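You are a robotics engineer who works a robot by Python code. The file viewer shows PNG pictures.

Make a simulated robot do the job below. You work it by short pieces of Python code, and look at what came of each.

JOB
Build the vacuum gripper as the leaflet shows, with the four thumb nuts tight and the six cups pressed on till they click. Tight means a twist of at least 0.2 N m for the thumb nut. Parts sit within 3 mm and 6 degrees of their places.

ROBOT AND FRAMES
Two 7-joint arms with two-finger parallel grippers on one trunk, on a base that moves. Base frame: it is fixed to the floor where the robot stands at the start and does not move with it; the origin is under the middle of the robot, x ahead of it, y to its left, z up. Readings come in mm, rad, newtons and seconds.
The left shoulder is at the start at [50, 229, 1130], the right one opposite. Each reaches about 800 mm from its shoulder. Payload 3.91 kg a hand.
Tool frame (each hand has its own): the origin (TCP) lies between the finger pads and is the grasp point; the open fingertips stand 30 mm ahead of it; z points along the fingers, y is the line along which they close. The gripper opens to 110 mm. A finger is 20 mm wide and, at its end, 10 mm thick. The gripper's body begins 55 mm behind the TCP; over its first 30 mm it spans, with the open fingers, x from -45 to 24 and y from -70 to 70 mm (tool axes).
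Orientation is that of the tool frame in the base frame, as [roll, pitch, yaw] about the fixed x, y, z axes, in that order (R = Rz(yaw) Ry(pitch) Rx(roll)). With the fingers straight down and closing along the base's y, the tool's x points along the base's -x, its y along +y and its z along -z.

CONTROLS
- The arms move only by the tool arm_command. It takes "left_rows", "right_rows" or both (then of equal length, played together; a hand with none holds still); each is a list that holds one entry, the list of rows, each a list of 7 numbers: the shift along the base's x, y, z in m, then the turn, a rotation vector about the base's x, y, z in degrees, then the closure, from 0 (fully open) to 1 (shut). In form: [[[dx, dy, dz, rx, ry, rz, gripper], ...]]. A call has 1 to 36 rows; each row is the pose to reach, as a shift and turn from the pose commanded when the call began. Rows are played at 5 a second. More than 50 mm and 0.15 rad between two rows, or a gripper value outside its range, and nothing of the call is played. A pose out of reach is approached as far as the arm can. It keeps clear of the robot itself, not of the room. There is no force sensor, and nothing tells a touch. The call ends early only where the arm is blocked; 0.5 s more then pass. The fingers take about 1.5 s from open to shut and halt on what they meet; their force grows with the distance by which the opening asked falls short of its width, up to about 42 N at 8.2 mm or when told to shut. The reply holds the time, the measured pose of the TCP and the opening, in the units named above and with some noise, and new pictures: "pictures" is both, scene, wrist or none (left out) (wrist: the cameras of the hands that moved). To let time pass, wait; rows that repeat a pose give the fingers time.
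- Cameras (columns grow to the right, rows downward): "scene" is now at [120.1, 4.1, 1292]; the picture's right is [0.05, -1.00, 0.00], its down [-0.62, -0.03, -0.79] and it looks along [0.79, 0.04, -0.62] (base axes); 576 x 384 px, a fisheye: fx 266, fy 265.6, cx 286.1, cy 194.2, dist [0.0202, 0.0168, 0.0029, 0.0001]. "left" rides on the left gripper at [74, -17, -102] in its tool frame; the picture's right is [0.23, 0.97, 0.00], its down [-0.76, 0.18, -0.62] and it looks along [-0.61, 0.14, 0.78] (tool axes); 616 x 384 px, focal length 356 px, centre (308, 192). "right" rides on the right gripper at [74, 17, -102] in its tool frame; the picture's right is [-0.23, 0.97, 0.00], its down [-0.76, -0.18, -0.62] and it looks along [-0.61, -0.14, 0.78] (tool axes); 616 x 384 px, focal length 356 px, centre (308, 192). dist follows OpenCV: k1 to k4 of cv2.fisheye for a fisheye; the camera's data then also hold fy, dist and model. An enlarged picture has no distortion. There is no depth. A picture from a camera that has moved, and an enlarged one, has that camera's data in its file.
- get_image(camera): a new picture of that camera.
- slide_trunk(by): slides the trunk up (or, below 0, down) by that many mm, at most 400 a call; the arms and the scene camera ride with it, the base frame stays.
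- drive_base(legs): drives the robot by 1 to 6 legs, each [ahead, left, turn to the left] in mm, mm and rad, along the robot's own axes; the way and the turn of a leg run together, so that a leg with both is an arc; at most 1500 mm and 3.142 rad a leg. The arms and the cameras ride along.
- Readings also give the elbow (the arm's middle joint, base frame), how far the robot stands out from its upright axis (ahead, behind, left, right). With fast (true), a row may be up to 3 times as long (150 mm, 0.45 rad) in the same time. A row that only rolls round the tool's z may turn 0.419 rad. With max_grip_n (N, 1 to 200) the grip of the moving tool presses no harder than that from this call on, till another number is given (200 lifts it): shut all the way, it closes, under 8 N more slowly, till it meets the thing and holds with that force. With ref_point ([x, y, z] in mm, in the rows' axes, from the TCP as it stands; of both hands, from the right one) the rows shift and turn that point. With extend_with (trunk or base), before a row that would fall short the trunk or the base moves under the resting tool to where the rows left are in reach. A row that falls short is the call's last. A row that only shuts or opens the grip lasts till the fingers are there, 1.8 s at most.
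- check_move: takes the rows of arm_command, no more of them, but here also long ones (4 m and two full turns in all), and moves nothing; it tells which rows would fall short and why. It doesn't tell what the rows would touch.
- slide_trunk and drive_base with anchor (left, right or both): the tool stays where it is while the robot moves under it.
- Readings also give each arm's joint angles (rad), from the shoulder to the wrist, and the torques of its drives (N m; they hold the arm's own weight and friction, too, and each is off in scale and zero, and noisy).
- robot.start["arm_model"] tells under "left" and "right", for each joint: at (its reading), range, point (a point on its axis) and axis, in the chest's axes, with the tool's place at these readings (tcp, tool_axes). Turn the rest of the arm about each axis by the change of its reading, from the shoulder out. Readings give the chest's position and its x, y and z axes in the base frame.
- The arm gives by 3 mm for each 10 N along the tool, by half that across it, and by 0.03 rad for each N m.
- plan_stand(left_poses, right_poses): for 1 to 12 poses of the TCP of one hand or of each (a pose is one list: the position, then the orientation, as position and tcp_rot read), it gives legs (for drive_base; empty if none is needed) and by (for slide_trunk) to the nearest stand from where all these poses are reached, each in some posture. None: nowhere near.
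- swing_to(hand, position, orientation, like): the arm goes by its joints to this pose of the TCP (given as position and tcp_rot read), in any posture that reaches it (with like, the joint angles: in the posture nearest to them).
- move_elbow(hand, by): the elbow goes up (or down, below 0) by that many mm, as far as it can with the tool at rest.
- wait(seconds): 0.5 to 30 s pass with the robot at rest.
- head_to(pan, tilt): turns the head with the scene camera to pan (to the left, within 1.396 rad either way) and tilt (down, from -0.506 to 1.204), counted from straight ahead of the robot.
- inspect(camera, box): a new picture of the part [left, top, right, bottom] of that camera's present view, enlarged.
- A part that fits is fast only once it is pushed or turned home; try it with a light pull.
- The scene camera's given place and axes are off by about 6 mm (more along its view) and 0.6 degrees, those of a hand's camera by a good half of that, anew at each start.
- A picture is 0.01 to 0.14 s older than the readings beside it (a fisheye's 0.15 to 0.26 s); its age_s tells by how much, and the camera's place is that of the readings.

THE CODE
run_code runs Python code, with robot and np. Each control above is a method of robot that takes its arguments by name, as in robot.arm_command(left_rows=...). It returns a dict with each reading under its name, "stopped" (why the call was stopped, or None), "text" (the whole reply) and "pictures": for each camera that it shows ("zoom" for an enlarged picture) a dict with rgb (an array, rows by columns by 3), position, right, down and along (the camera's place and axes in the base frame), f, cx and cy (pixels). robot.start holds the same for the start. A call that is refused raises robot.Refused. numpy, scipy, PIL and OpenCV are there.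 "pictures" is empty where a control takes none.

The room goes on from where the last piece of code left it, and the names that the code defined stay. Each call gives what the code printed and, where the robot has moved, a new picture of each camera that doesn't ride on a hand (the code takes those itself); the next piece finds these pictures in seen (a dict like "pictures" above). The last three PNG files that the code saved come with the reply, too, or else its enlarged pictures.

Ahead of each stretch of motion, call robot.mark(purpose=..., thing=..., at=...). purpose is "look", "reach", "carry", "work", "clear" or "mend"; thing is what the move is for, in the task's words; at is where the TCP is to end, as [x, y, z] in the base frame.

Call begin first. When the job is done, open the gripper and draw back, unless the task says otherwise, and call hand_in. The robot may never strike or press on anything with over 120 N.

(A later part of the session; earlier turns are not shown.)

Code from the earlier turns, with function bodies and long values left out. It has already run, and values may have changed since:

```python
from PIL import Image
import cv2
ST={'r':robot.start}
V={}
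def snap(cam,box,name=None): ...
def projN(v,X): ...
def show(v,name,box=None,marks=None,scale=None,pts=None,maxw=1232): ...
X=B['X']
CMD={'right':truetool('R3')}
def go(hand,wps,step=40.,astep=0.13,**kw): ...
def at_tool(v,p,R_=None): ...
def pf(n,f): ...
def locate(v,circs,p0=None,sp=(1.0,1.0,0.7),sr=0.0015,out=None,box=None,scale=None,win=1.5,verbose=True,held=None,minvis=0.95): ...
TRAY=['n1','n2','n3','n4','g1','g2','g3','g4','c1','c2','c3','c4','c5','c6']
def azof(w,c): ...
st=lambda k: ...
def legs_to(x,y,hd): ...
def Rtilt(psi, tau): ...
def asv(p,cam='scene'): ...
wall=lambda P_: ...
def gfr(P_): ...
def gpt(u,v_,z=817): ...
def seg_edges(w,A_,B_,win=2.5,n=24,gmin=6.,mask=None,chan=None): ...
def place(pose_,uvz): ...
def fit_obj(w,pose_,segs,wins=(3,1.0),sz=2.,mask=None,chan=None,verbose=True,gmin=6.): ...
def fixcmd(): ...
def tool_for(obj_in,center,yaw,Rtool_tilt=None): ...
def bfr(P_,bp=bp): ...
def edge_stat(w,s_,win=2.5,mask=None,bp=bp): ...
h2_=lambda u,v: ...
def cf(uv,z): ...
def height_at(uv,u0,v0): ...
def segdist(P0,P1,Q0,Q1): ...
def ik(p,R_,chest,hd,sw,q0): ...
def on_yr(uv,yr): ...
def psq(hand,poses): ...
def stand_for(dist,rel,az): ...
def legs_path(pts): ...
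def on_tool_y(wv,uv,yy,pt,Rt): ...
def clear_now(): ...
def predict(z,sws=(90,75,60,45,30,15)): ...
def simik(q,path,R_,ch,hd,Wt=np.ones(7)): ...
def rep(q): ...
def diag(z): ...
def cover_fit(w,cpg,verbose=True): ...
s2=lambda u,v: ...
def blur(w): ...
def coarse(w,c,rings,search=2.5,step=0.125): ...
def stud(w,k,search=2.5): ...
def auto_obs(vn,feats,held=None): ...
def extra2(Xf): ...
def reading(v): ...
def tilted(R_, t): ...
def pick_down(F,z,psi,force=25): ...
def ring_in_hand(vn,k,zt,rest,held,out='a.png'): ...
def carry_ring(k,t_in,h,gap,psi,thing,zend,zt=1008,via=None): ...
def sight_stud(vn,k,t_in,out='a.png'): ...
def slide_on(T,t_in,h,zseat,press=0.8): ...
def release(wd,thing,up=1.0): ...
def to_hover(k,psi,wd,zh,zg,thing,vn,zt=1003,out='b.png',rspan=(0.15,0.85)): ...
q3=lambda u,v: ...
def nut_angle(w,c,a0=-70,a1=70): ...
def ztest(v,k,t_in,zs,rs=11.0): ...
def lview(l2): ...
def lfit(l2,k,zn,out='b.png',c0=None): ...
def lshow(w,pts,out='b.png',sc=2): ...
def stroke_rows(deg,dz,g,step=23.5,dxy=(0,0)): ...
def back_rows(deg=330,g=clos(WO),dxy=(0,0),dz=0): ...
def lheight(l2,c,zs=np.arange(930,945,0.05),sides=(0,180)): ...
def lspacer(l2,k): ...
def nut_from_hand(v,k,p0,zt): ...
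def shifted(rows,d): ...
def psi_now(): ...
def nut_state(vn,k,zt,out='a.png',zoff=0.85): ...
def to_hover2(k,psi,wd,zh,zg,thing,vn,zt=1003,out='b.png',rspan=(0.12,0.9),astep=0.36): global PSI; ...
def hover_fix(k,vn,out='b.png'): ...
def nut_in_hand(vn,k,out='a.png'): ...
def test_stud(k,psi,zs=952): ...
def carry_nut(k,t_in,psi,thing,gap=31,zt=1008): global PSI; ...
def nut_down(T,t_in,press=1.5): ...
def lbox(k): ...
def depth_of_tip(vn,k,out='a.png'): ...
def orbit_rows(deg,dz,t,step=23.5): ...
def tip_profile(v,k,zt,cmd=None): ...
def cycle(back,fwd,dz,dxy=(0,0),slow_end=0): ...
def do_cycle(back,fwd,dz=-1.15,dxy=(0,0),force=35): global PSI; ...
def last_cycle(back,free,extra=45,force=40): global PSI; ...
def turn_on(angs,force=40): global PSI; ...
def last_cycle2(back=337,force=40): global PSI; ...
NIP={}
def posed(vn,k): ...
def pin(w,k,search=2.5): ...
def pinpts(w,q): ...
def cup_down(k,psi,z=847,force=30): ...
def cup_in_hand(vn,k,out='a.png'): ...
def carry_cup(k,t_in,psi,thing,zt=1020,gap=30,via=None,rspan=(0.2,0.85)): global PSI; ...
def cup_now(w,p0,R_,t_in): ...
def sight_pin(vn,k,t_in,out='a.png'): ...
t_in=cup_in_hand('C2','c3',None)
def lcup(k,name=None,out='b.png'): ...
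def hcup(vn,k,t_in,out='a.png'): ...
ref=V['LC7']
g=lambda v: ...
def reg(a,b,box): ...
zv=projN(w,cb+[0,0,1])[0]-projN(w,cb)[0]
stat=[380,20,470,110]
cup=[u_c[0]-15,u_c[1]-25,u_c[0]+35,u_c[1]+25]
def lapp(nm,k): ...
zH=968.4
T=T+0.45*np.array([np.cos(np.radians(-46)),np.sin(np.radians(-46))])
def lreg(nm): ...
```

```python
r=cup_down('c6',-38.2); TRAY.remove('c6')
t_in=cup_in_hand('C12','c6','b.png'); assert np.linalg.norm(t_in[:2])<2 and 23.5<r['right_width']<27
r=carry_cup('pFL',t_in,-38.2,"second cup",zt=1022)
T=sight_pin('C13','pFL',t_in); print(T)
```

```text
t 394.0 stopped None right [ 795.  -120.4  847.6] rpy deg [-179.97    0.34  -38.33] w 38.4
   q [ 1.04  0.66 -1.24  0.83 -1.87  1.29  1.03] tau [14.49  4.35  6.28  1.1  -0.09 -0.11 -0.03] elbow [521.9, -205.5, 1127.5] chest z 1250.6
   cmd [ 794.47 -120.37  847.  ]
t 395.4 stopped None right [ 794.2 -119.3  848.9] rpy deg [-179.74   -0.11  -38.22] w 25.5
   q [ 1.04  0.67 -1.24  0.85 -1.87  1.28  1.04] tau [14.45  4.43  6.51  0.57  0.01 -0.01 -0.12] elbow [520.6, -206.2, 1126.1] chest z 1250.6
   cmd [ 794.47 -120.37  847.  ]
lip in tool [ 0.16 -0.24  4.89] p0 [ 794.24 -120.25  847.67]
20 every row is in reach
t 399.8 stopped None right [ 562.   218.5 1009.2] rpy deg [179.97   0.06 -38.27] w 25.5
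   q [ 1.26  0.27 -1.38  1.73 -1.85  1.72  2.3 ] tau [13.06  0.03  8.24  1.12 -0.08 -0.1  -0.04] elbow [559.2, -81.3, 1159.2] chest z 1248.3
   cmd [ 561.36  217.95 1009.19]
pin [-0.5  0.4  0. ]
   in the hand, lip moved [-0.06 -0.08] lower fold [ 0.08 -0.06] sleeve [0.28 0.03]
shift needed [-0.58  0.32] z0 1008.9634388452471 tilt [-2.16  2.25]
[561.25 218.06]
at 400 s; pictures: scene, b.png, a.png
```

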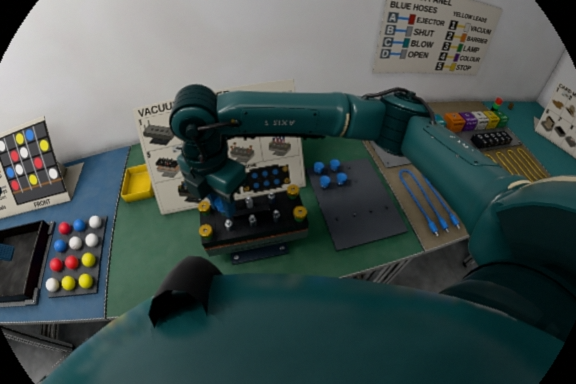

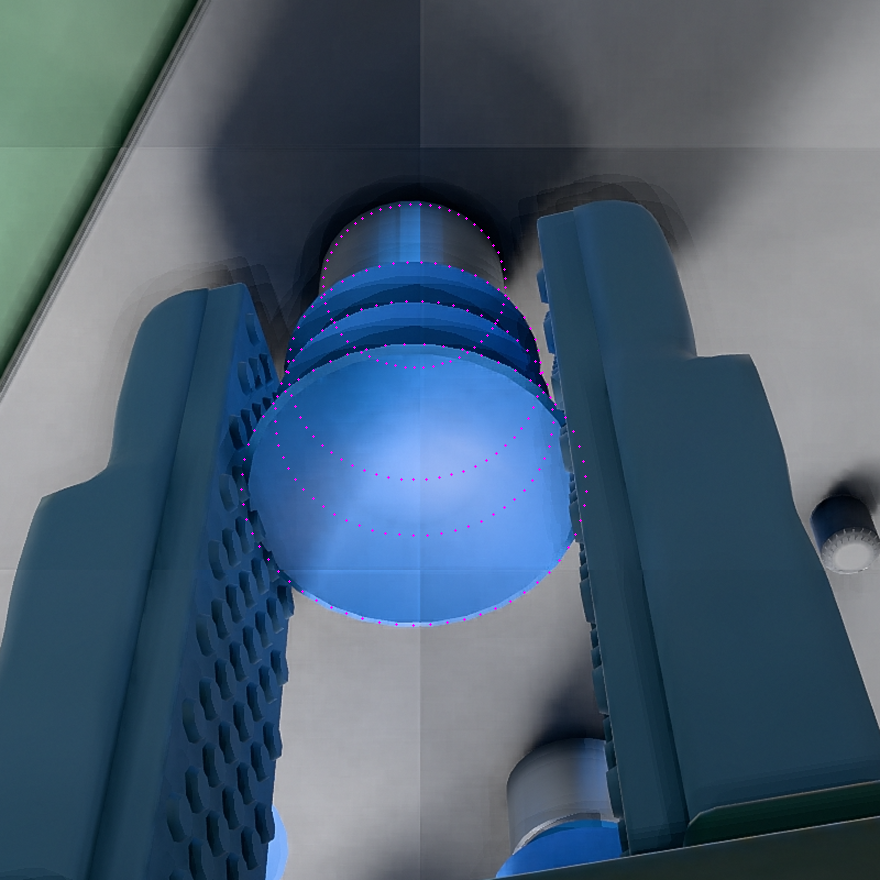

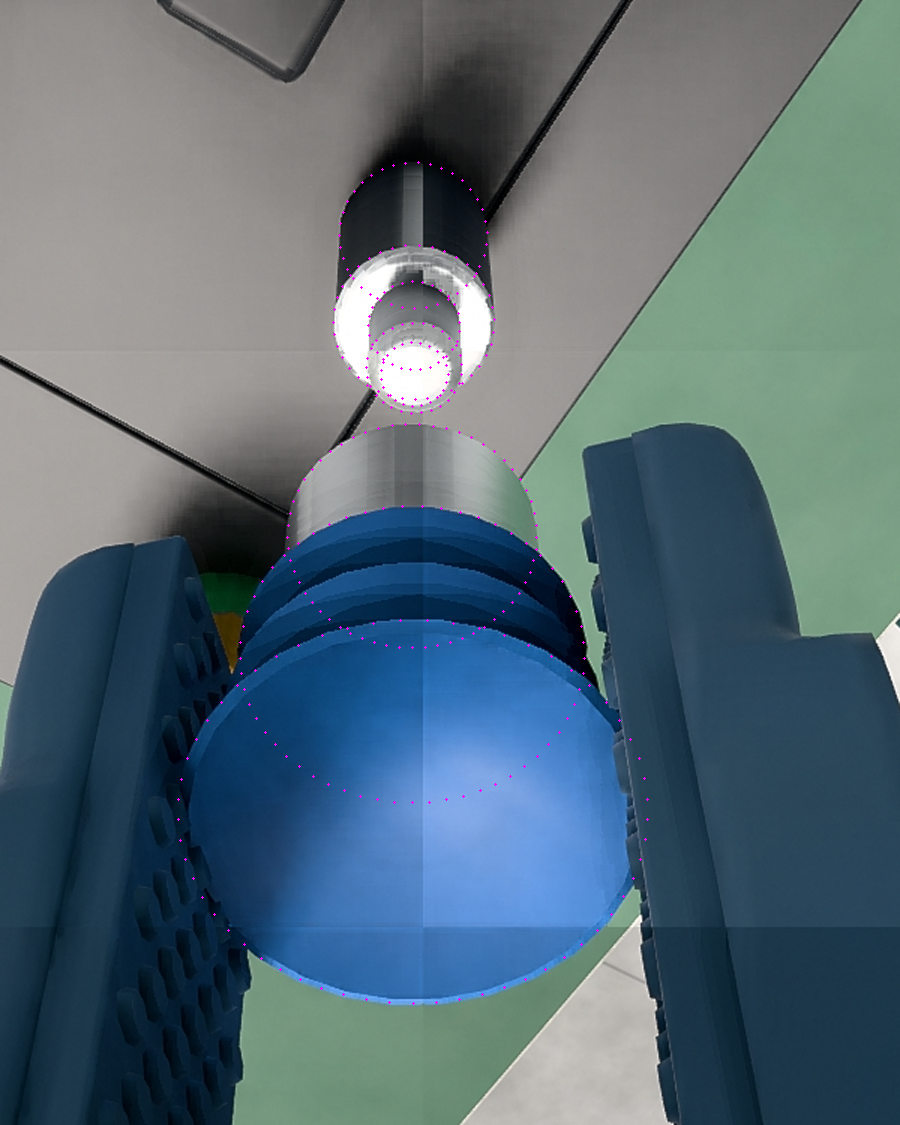

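```python
HB=[205,55,411,183.5]
def hsnap(nm): return snap('right',HB,nm)
def bgshift(a,b):
    """shift of the cover's picture between two hand views, in mm of height"""
    gg=lambda v:cv2.GaussianBlur(cv2.Canny(cv2.GaussianBlur(v['rgb'],(0,0),1.0),25,60).astype(np.float32),(0,0),1.2)
    A,Bb=gg(V[a]),gg(V[b]); Tm=A[25:150,40:576]; s=cv2.matchTemplate(cv2.resize(Bb[0:175,20:596],None,fx=3,fy=3),cv2.resize(Tm,None,fx=3,fy=3),cv2.TM_CCOEFF_NORMED); _,mx,_,loc=cv2.minMaxLoc(s)
    dx,dy=loc[0]/3-20,loc[1]/3-25; return 'rose %.2f mm (side %.1f px, match %.2f)'%(-dy/2.7,dx,mx)
def taus(r): t=r['right_joint torques']; return np.array([t[0],t[2]])
def press_cup(k,T,t_in,thing,nm,deep=10.5,up=1.6):
    zs=929.5+34.8+t_in[2]; f0=taus(ST['r'])
    r=go('right',[dict(p=[T[0],T[1],zs+13],step=14),dict(p=[T[0],T[1],zs+7],step=3),dict(p=[T[0],T[1],zs+3.5],step=4)]); f1=taus(r)
    hsnap(nm+'a'); z0=lcup(k,'L'+nm+'a',None); print('   free torques',f0,f1)
    assert f0[0]-f1[0]<2.5 and r['right_position'][2]-(zs+3.5)<4
    robot.mark(purpose="work",thing=thing,at=[T[0],T[1],zs])
    r=go('right',[dict(p=[T[0],T[1],zs-deep],step=3)],max_grip_n=42); f2=taus(r); hsnap(nm+'b'); z1=lcup(k,'L'+nm+'b',None); print('   pressed:',bgshift(nm+'a',nm+'b'),'torque change',f2-(f0+f1)/2)
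    r=go('right',[dict(p=[T[0],T[1],zs-2],step=5),dict(p=[T[0],T[1],zs+up],n=3)]); f3=taus(r); hsnap(nm+'c'); z2=lcup(k,'L'+nm+'c'); print('   pulled:',bgshift(nm+'b',nm+'c'),'torque change',f3-(f0+f1)/2)
    Image.fromarray(np.vstack([np.hstack([V[nm+'a']['rgb'],V[nm+'b']['rgb']]),np.hstack([V['C10']['rgb'],V[nm+'c']['rgb']])])).save('a.png')
    return zs,(f0+f1)/2
for a_,b_ in [('C4b','C5'),('C5','C6'),('C6','C7'),('C8','C9'),('C8','C10')]: print(a_,b_,bgshift(a_,b_))
zs,ff=press_cup('pFL',T,t_in,"second cup",'D2')
```

```text
C4b C5 rose -0.49 mm (side 0.7 px, match 0.95)
C5 C6 rose -1.48 mm (side -1.0 px, match 0.93)
C6 C7 rose 7.41 mm (side 5.3 px, match 0.64)
C8 C9 rose -0.00 mm (side 0.0 px, match 0.97)
C8 C10 rose -0.00 mm (side 0.0 px, match 0.96)
t 401.1 stopped None right [559.9 217.5 971.8] rpy deg [179.97   0.06 -38.27] w 25.5
   q [ 1.21  0.27 -1.43  1.71 -1.91  1.66  2.28] tau [13.18 -0.03  8.26  1.25 -0.07 -0.08 -0.07] elbow [555.4, -82.8, 1141.2] chest z 1248.3
   cmd [561.25 218.06 972.69]
   left cam: base [ 6.6 -0.7] sleeve bottom 932.65
   free torques [13.06  8.24] [13.18  8.26]
t 402.3 stopped None right [561.3 217.4 970.4] rpy deg [-179.68    0.06  -38.1 ] w 25.2
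   q [ 1.2   0.27 -1.43  1.7  -1.92  1.65  2.28] tau [ 4.4   0.57  1.66 -0.55 -0.1  -1.   -0.07] elbow [556.6, -84.2, 1143.8] chest z 1247.2
   cmd [561.25 218.06 958.69]
   left cam: base [ 6.7 -0.8] sleeve bottom 930.40
   pressed: rose -4.44 mm (side 2.0 px, match 0.80) torque change [-8.72 -6.59]
t 403.4 stopped None right [561.4 217.4 970.4] rpy deg [-179.68    0.11  -38.1 ] w 25.2
   q [ 1.2   0.27 -1.43  1.71 -1.92  1.65  2.28] tau [12.75 -0.72  7.82  2.02  0.64  0.09 -0.04] elbow [554.0, -80.6, 1143.4] chest z 1248.1
   cmd [561.25 218.06 970.79]
   left cam: base [ 6.5 -0.2] sleeve bottom 929.95
   pulled: rose -0.00 mm (side 1.0 px, match 0.95) torque change [-0.37 -0.43]
at 403 s; pictures: scene, b.png, a.png
```

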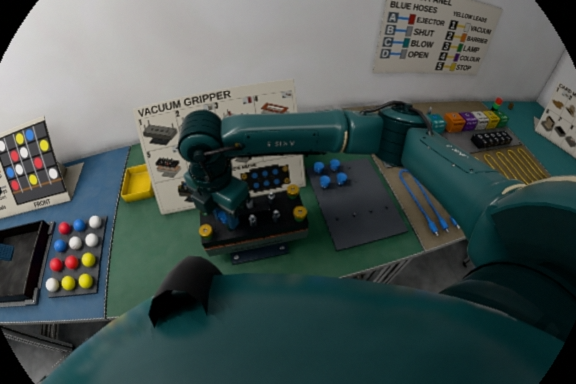

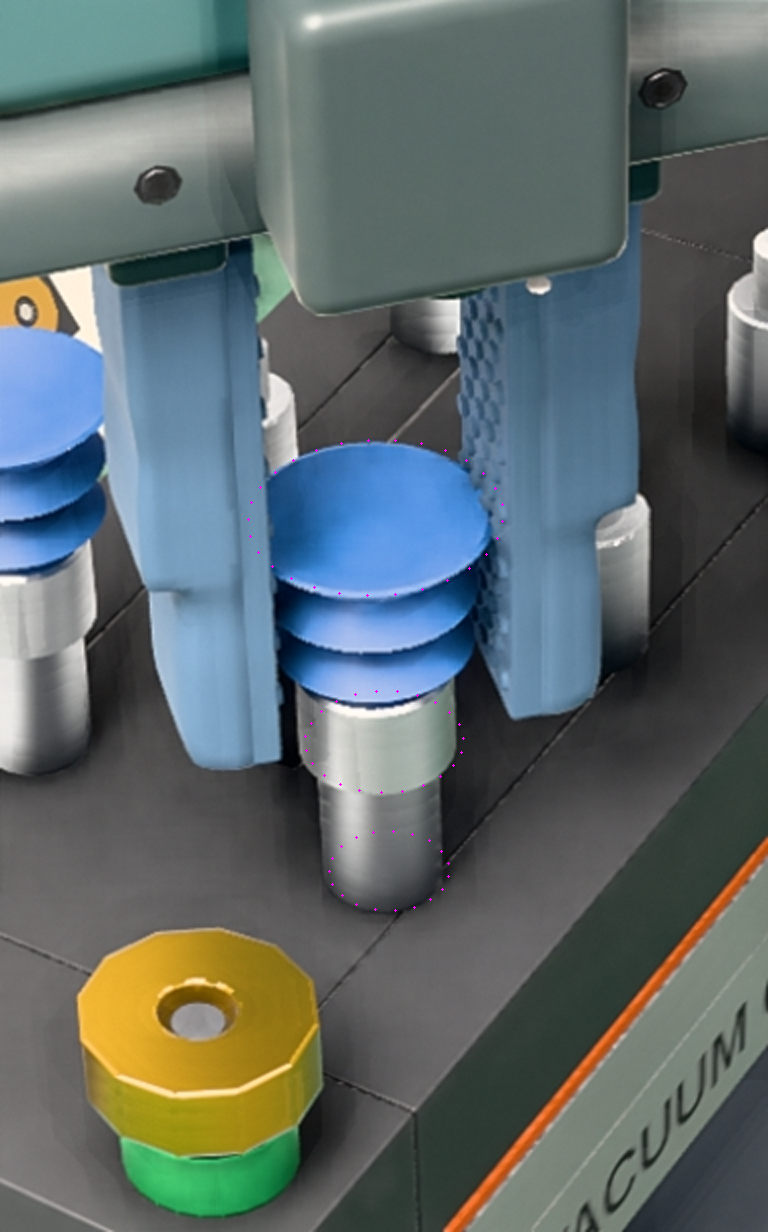

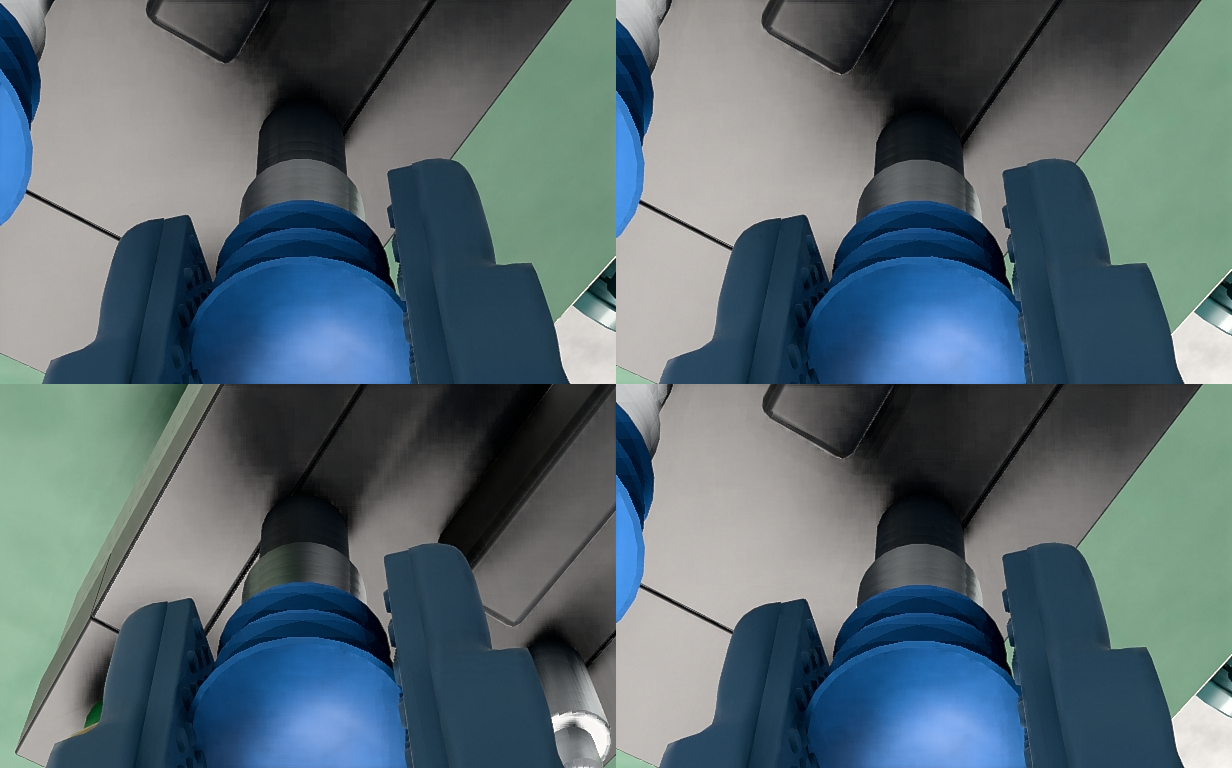

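```python
def pull_more(k,nm,ff,dz):
    c=CMD['right'][0]; r=go('right',[dict(p=c+[0,0,dz],n=2)]); hsnap(nm+'d'); lcup(k,'L'+nm+'d',None)
    print('   pulled:',bgshift(nm+'b',nm+'d'),'torque change',taus(r)-ff); return taus(r)-ff
pull_more('pFL','D2',ff,1.6)
```

```text
t 403.9 stopped None right [561.4 217.4 970.4] rpy deg [-179.68    0.11  -38.1 ] w 25.2
   q [ 1.2   0.27 -1.43  1.71 -1.92  1.65  2.28] tau [15.06 -0.3   9.52  1.94  0.34  0.14 -0.07] elbow [554.0, -80.6, 1143.4] chest z 1248.1
   cmd [561.25 218.06 972.39]
   left cam: base [6.1 0.3] sleeve bottom 930.25
   pulled: rose -0.12 mm (side 0.7 px, match 0.94) torque change [1.94 1.27]
at 404 s; pictures: scene, 1579_zoom.png, 1580_zoom.png, 1581_zoom.png
```

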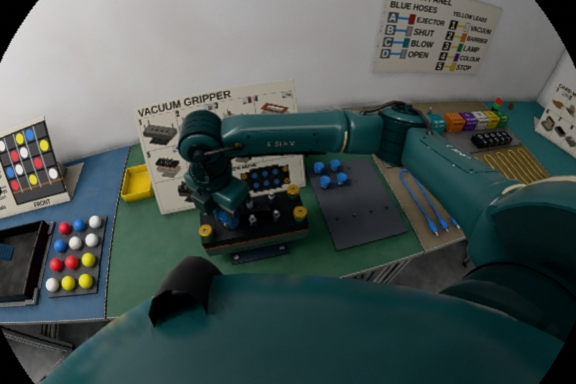

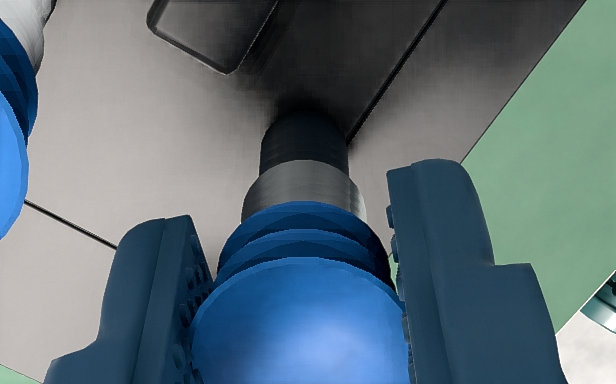

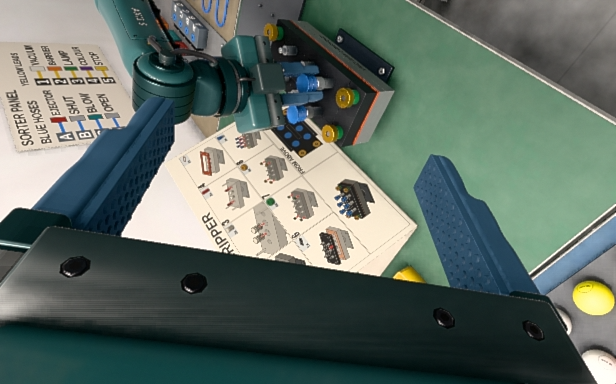

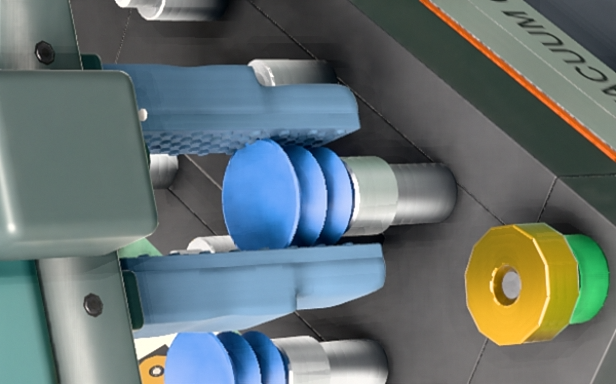

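```python
release(38,"second cup",up=0.0)
e=to_hover2('c2',-38.2,38,886,847,"third cup",'C14',zt=1026,out='c.png'); assert e<2.5
r=cup_down('c2',-38.2); TRAY.remove('c2')
t_in=cup_in_hand('C15','c2',None); assert np.linalg.norm(t_in[:2])<2 and 23.5<r['right_width']<27
r=carry_cup('pBM',t_in,-38.2,"third cup",zt=1022)
T=sight_pin('C16','pBM',t_in); print(T)
```

```text
18 every row is in reach
t 408.7 stopped None right [733.1 -77.  886.1] rpy deg [179.91  -0.11 -38.22] w 38.3
   q [ 1.05  0.84 -1.32  1.35 -1.88  1.37  1.38] tau [13.17  3.81  7.85  0.83 -0.1  -0.14 -0.04] elbow [500.4, -254.9, 1144.4] chest z 1248.2
   cmd [733.85 -77.23 886.  ]
part (array([734.56, -77.32, 842.78]), 'r 14.00 inl 1.00 rms 0.03')
part offset from map [ 0.71 -0.1   0.  ] p0-cmd [-0.51  0.34 -0.32]
t 409.9 stopped None right [733.6 -76.9 847.5] rpy deg [179.91  -0.11 -38.22] w 38.3
   q [ 1.02  0.79 -1.36  1.26 -1.88  1.27  1.35] tau [12.83  4.7   7.45  0.98 -0.1  -0.13 -0.04] elbow [500.7, -238.6, 1132.8] chest z 1250.8
   cmd [733.85 -77.23 847.  ]
t 411.0 stopped None right [733.5 -76.8 847.7] rpy deg [179.91  -0.11 -38.22] w 25.2
   q [ 1.02  0.79 -1.36  1.26 -1.89  1.27  1.35] tau [13.24  4.53  7.45  0.76 -0.02 -0.03 -0.07] elbow [500.7, -238.6, 1132.8] chest z 1250.8
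   cmd [733.85 -77.23 847.  ]
lip in tool [ 0.25 -0.33  4.38] p0 [733.39 -77.07 847.15]
17 every row is in reach
t 414.9 stopped None right [ 617.8  174.4 1009.3] rpy deg [-180.02   -0.11  -38.22] w 25.2
   q [ 1.26  0.39 -1.35  1.67 -1.84  1.7   2.11] tau [14.    0.8   8.37  1.03  0.02  0.   -0.05] elbow [561.6, -118.6, 1167.1] chest z 1250.6
   cmd [ 616.82  174.21 1008.68]
pin [-1.1  0.3  0. ]
   in the hand, lip moved [-0.08  0.06] lower fold [-0.11  0.34] sleeve [0.2  0.74]
shift needed [-0.85  0.96] z0 1008.5462222216306 tilt [0.38 0.35]
[617.11 174.9 ]
at 415 s; pictures: scene, c.png, a.png
```

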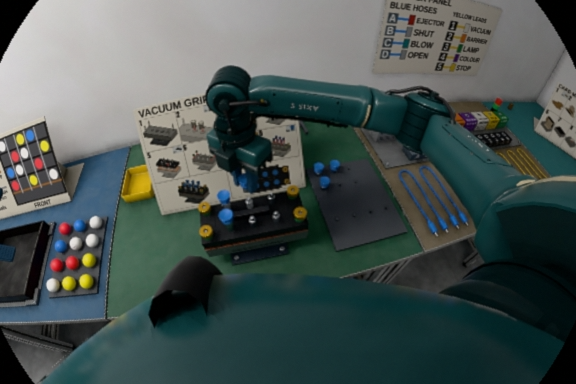

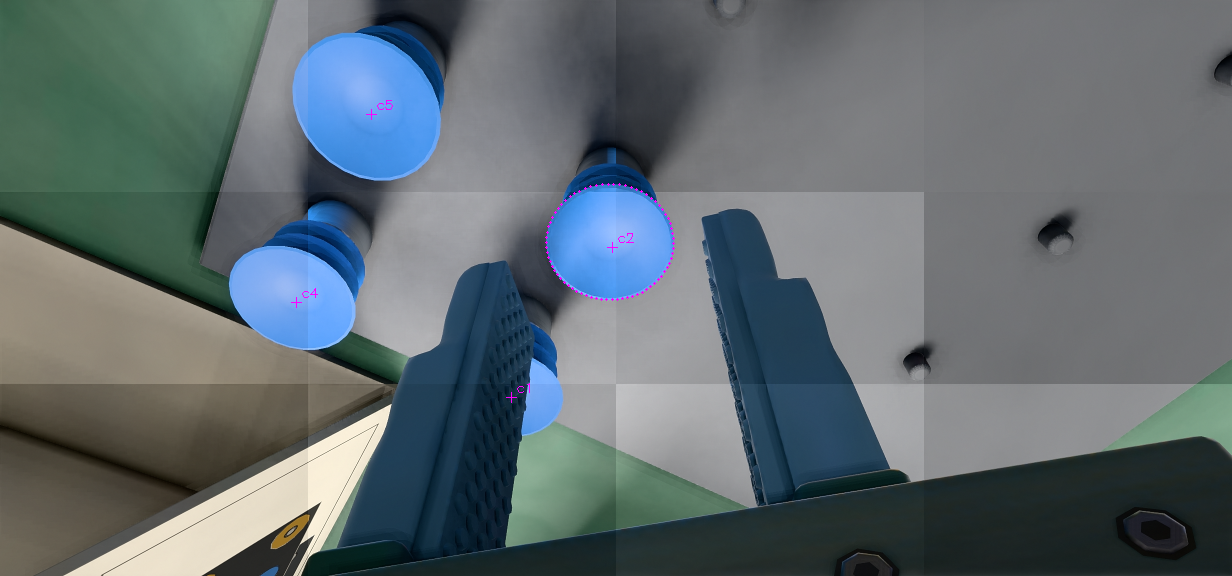

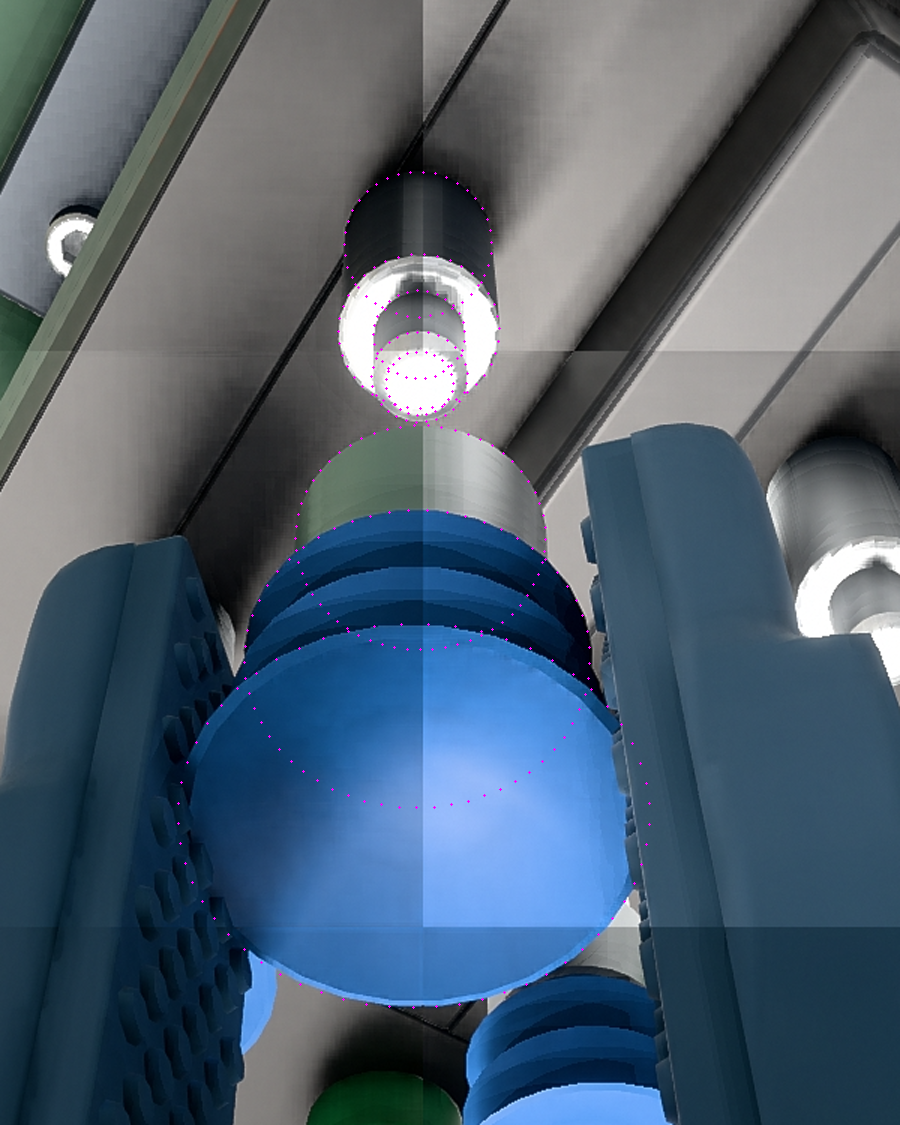

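```python
zs,ff=press_cup('pBM',T,t_in,"third cup",'D3',up=2.3)
```

```text
t 416.4 stopped None right [617.  175.3 971.6] rpy deg [179.91  -0.11 -38.22] w 25.2
   q [ 1.21  0.39 -1.39  1.64 -1.9   1.63  2.09] tau [13.42  0.29  7.87  0.95 -0.06 -0.17 -0.09] elbow [556.6, -119.2, 1147.9] chest z 1250.6
   cmd [617.11 174.9  972.18]
   left cam: base [ 2.6 -0.3] sleeve bottom 931.45
   free torques [14.    8.37] [13.42  7.87]
t 417.5 stopped None right [616.5 173.1 970.8] rpy deg [-179.79   -0.29  -38.27] w 24.8
   q [ 1.21  0.38 -1.39  1.63 -1.91  1.63  2.09] tau [ 5.23 -1.09  1.88 -1.42 -0.46 -1.75 -0.08] elbow [552.0, -119.7, 1147.3] chest z 1251.7
   cmd [617.11 174.9  958.18]
   left cam: base [ 2.6 -1.3] sleeve bottom 929.05
   pressed: rose -2.84 mm (side 0.0 px, match 0.82) torque change [-8.48 -6.24]
t 418.6 stopped None right [616.6 173.1 970.9] rpy deg [179.85  -0.11 -38.16] w 24.7
   q [ 1.21  0.39 -1.39  1.64 -1.9   1.63  2.09] tau [14.43  0.01  8.59  1.45  0.05 -0.46 -0.04] elbow [553.3, -118.3, 1149.6] chest z 1250.3
   cmd [617.11 174.9  970.98]
   left cam: base [ 2.6 -2.9] sleeve bottom 929.45
   pulled: rose -0.37 mm (side -3.0 px, match 0.89) torque change [0.72 0.47]
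at 419 s; pictures: scene, b.png, a.png
```

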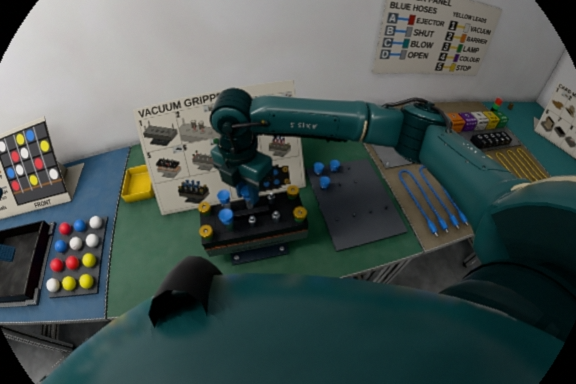

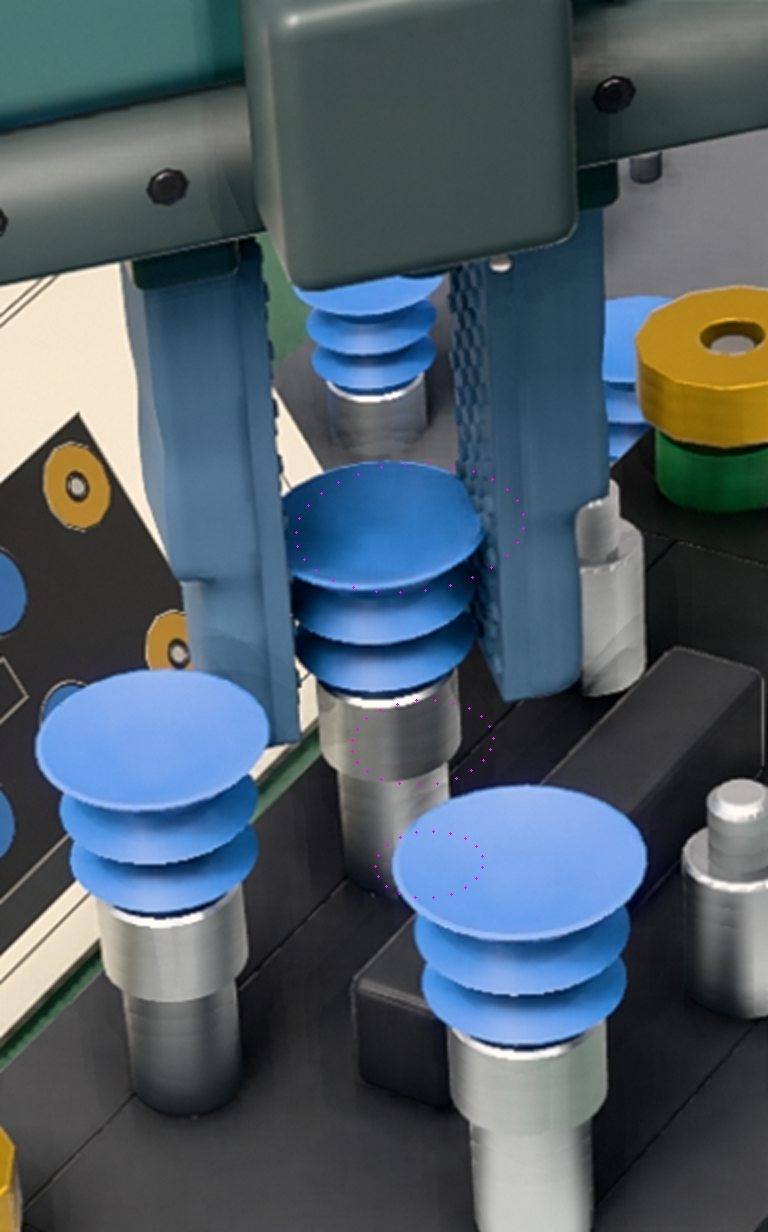

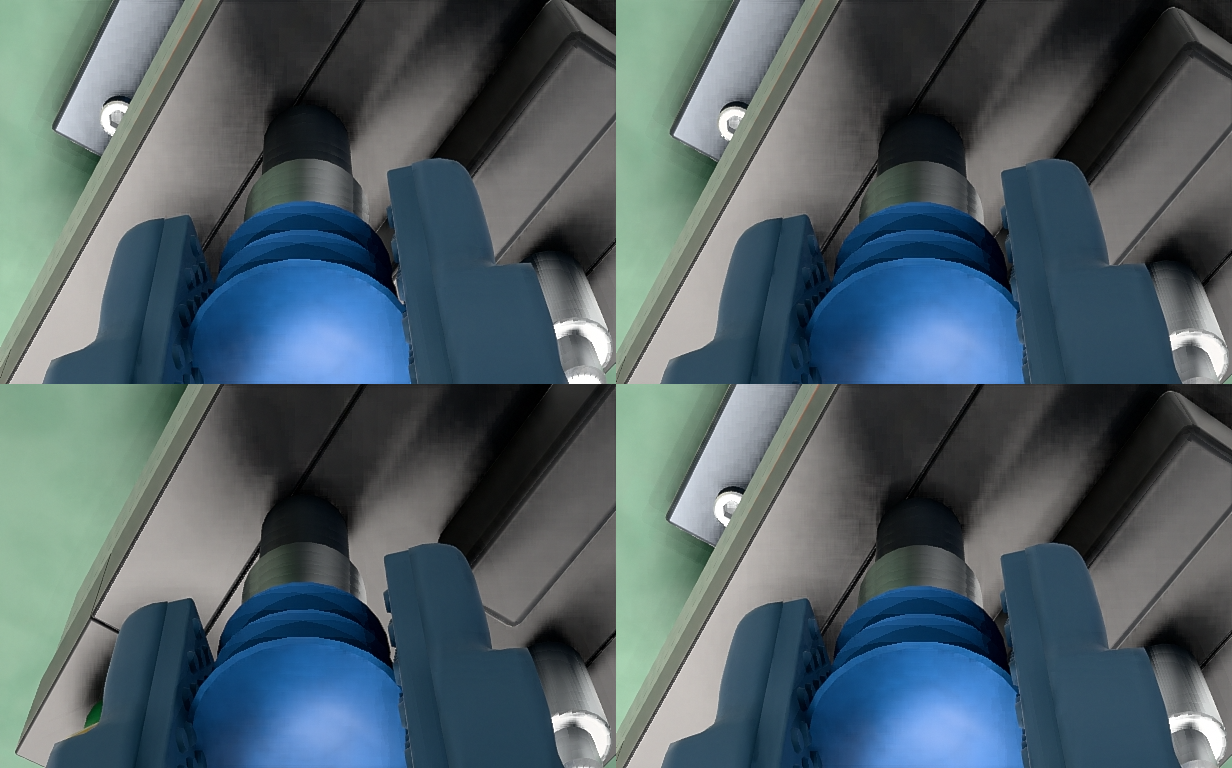

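```python
d=pull_more('pBM','D3',ff,0.9)
Image.fromarray(np.hstack([V['D3c']['rgb'],V['D3d']['rgb']])).save('a.png')
```

```text
t 419.1 stopped None right [616.6 172.9 971. ] rpy deg [179.91  -0.17 -38.33] w 24.6
   q [ 1.21  0.39 -1.39  1.64 -1.9   1.63  2.09] tau [14.75 -0.95  9.12  1.31 -0.06 -0.57 -0.09] elbow [553.3, -118.3, 1149.6] chest z 1250.3
   cmd [617.11 174.9  971.88]
   left cam: base [ 2.7 -3.1] sleeve bottom 929.55
   pulled: rose -0.37 mm (side -3.3 px, match 0.88) torque change [1.04 1.  ]
at 419 s; pictures: scene, a.png
```

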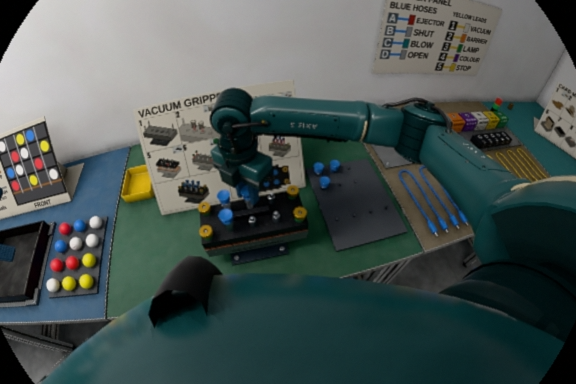

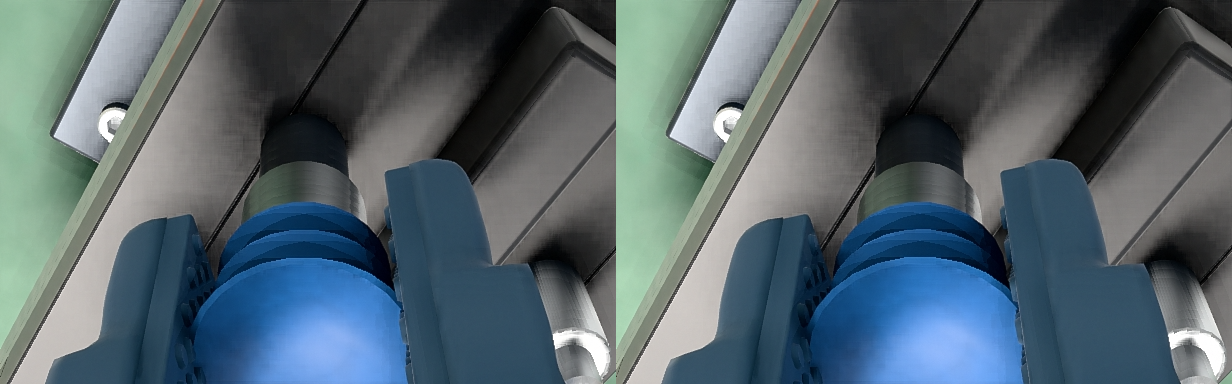

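```python
v=V['C14']; w=at_tool(v,[732.7,-76.8,885.7])
E0=np.array([740,24,806.]);E1=np.array([893,42,1064.])
L_=E0+(E1-E0)*np.linspace(0,0.45,19)[:,None]
show(w,'a.png',[0,400,1000,1152],pts=[projN(w,L_)],marks={int(p[2]):projN(w,p)[0] for p in L_[::3]},scale=1.2)
s=snap('scene',[280,70,360,200],'Sedge'); 
show(s,'b.png',pts=[projN(s,E0+(E1-E0)*np.linspace(0,1,25)[:,None])],marks={k:projN(s,X[k])[0] for k in ('c1','c4','c5')},scale=1.5)
l=snap('left',[140,60,310,190],'Ledge'); show(l,'c.png',pts=[projN(l,E0+[6.5,0.3,0]+(E1-E0)*np.linspace(0,1,25)[:,None])],marks={k:projN(l,X[k]+[5.3,1,0])[0] for k in ('c1','c4','c5')},scale=1.6)
```

```text
at 419 s; pictures: a.png, b.png, c.png
```

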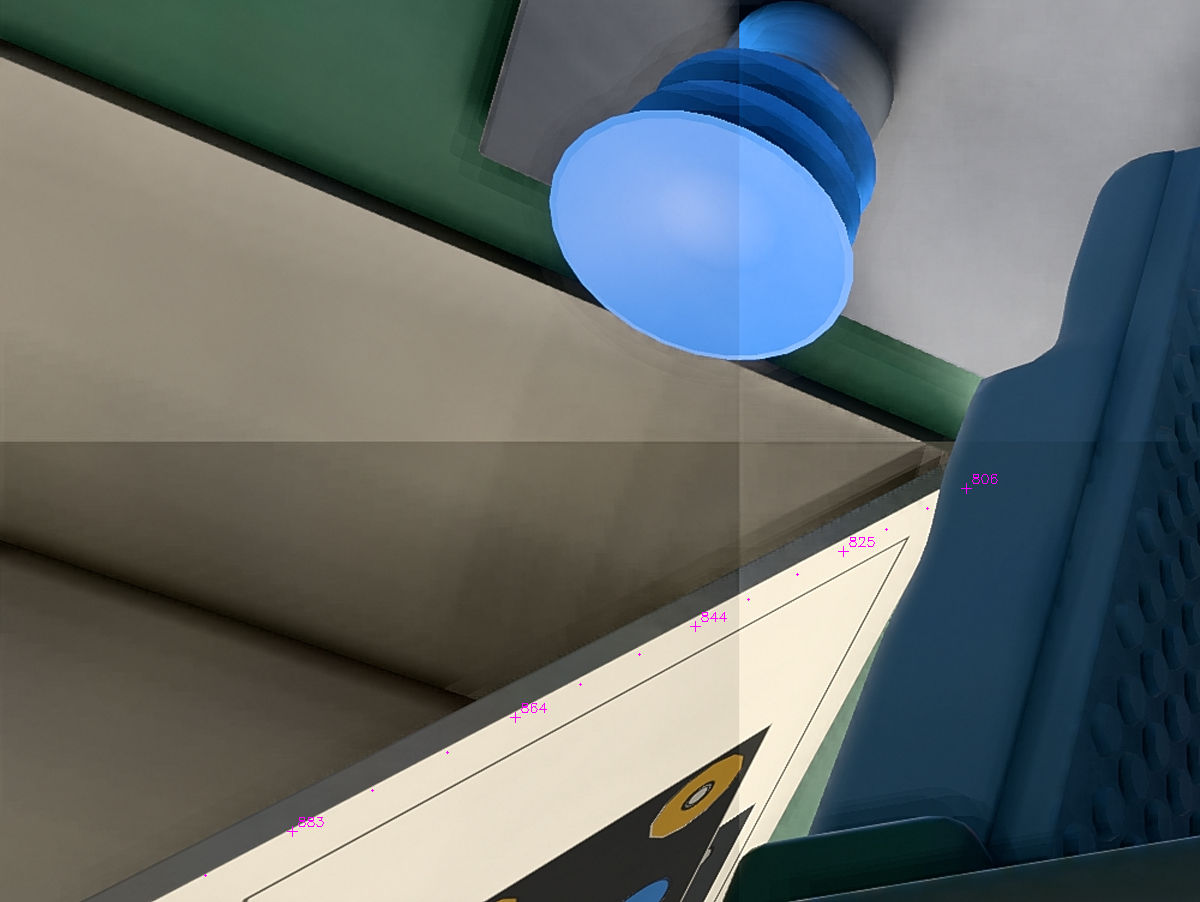

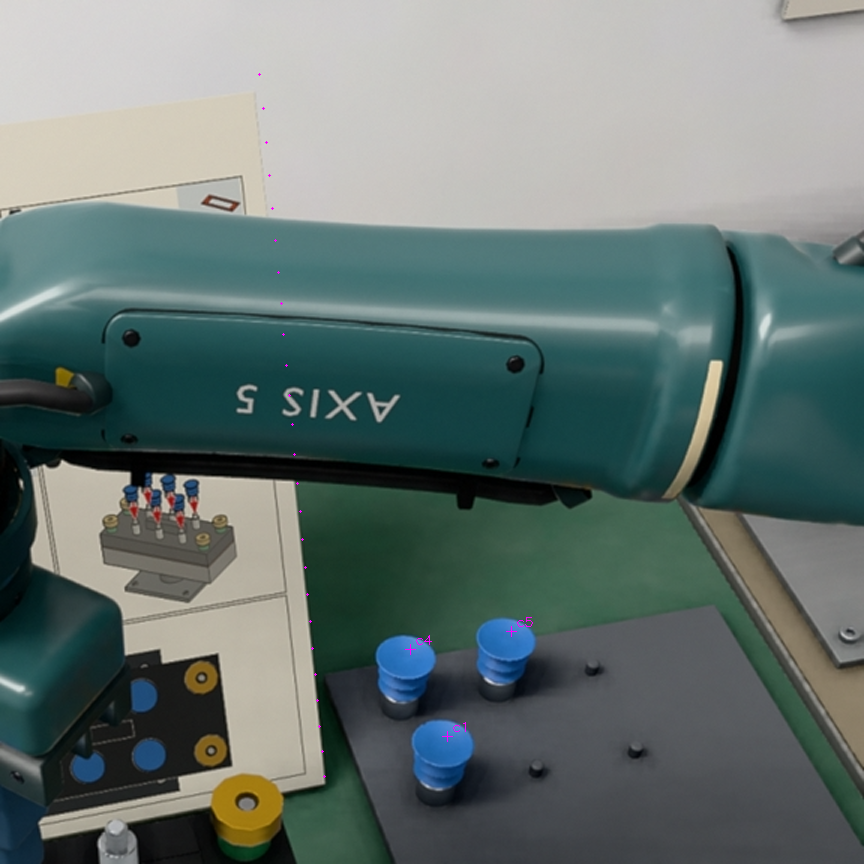

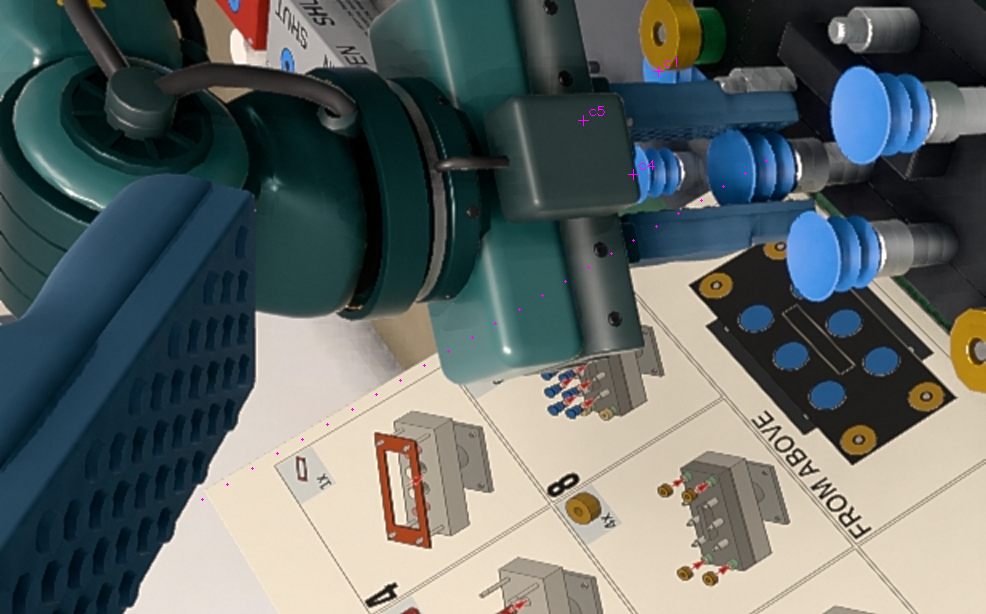

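```python
release(38,"third cup",up=0.0)
e=to_hover2('c5',-38.2,38,886,847,"fourth cup",'C17',zt=1026,out='c.png'); assert e<2.5
r=cup_down('c5',-38.2); TRAY.remove('c5')
t_in=cup_in_hand('C18','c5',None); assert np.linalg.norm(t_in[:2])<2 and 23.5<r['right_width']<27
r=carry_cup('pFM',t_in,-38.2,"fourth cup",zt=1022)
T=sight_pin('C19','pFM',t_in); print(T)
```

```text
17 every row is in reach
t 423.9 stopped None right [787.5 -70.2 885.8] rpy deg [179.91  -0.06 -38.27] w 37.4
   q [ 1.12  0.66 -1.31  1.   -1.86  1.36  1.21] tau [14.94  3.27  7.19  0.62 -0.06 -0.11 -0.09] elbow [528.0, -204.8, 1145.4] chest z 1250.4
   cmd [788.44 -70.74 886.  ]
part (array([788.82, -71.21, 842.78]), 'r 13.88 inl 1.00 rms 0.03')
part offset from map [ 0.38 -0.48  0.  ] p0-cmd [-0.5   0.02 -0.06]
t 425.0 stopped None right [789.2 -70.7 847.7] rpy deg [179.97  -0.06 -38.22] w 37.4
   q [ 1.07  0.61 -1.32  0.9  -1.87  1.28  1.16] tau [14.81  3.98  6.49  0.96 -0.1  -0.07 -0.02] elbow [524.5, -188.9, 1128.8] chest z 1250.4
   cmd [788.44 -70.74 847.  ]
t 426.0 stopped None right [789.1 -70.8 848. ] rpy deg [179.91  -0.17 -38.22] w 25.1
   q [ 1.07  0.61 -1.32  0.9  -1.87  1.28  1.16] tau [15.05  3.79  6.48  0.81  0.03 -0.05 -0.07] elbow [524.5, -188.9, 1128.8] chest z 1250.4
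   cmd [788.44 -70.74 847.  ]
lip in tool [ 0.51 -0.15  4.62] p0 [788.46 -70.8  847.4 ]
18 every row is in reach
t 430.1 stopped None right [ 567.2  167.9 1008.9] rpy deg [-179.97   -0.06  -38.33] w 25.1
   q [ 1.24  0.42 -1.36  1.86 -1.84  1.73  2.27] tau [12.73  0.01  8.09  0.56 -0.04 -0.06 -0.08] elbow [557.6, -129.3, 1159.6] chest z 1249.5
   cmd [ 567.08  168.58 1008.92]
pin [-0.9 -0.2  0. ]
   in the hand, lip moved [0. 0.] lower fold [-0.06 -0.08] sleeve [ 0.08 -0.06]
shift needed [-1.28  0.26] z0 1008.6338888808048 tilt [ 3.22 -2.59]
[566.85 168.69]
at 430 s; pictures: scene, c.png, a.png
```

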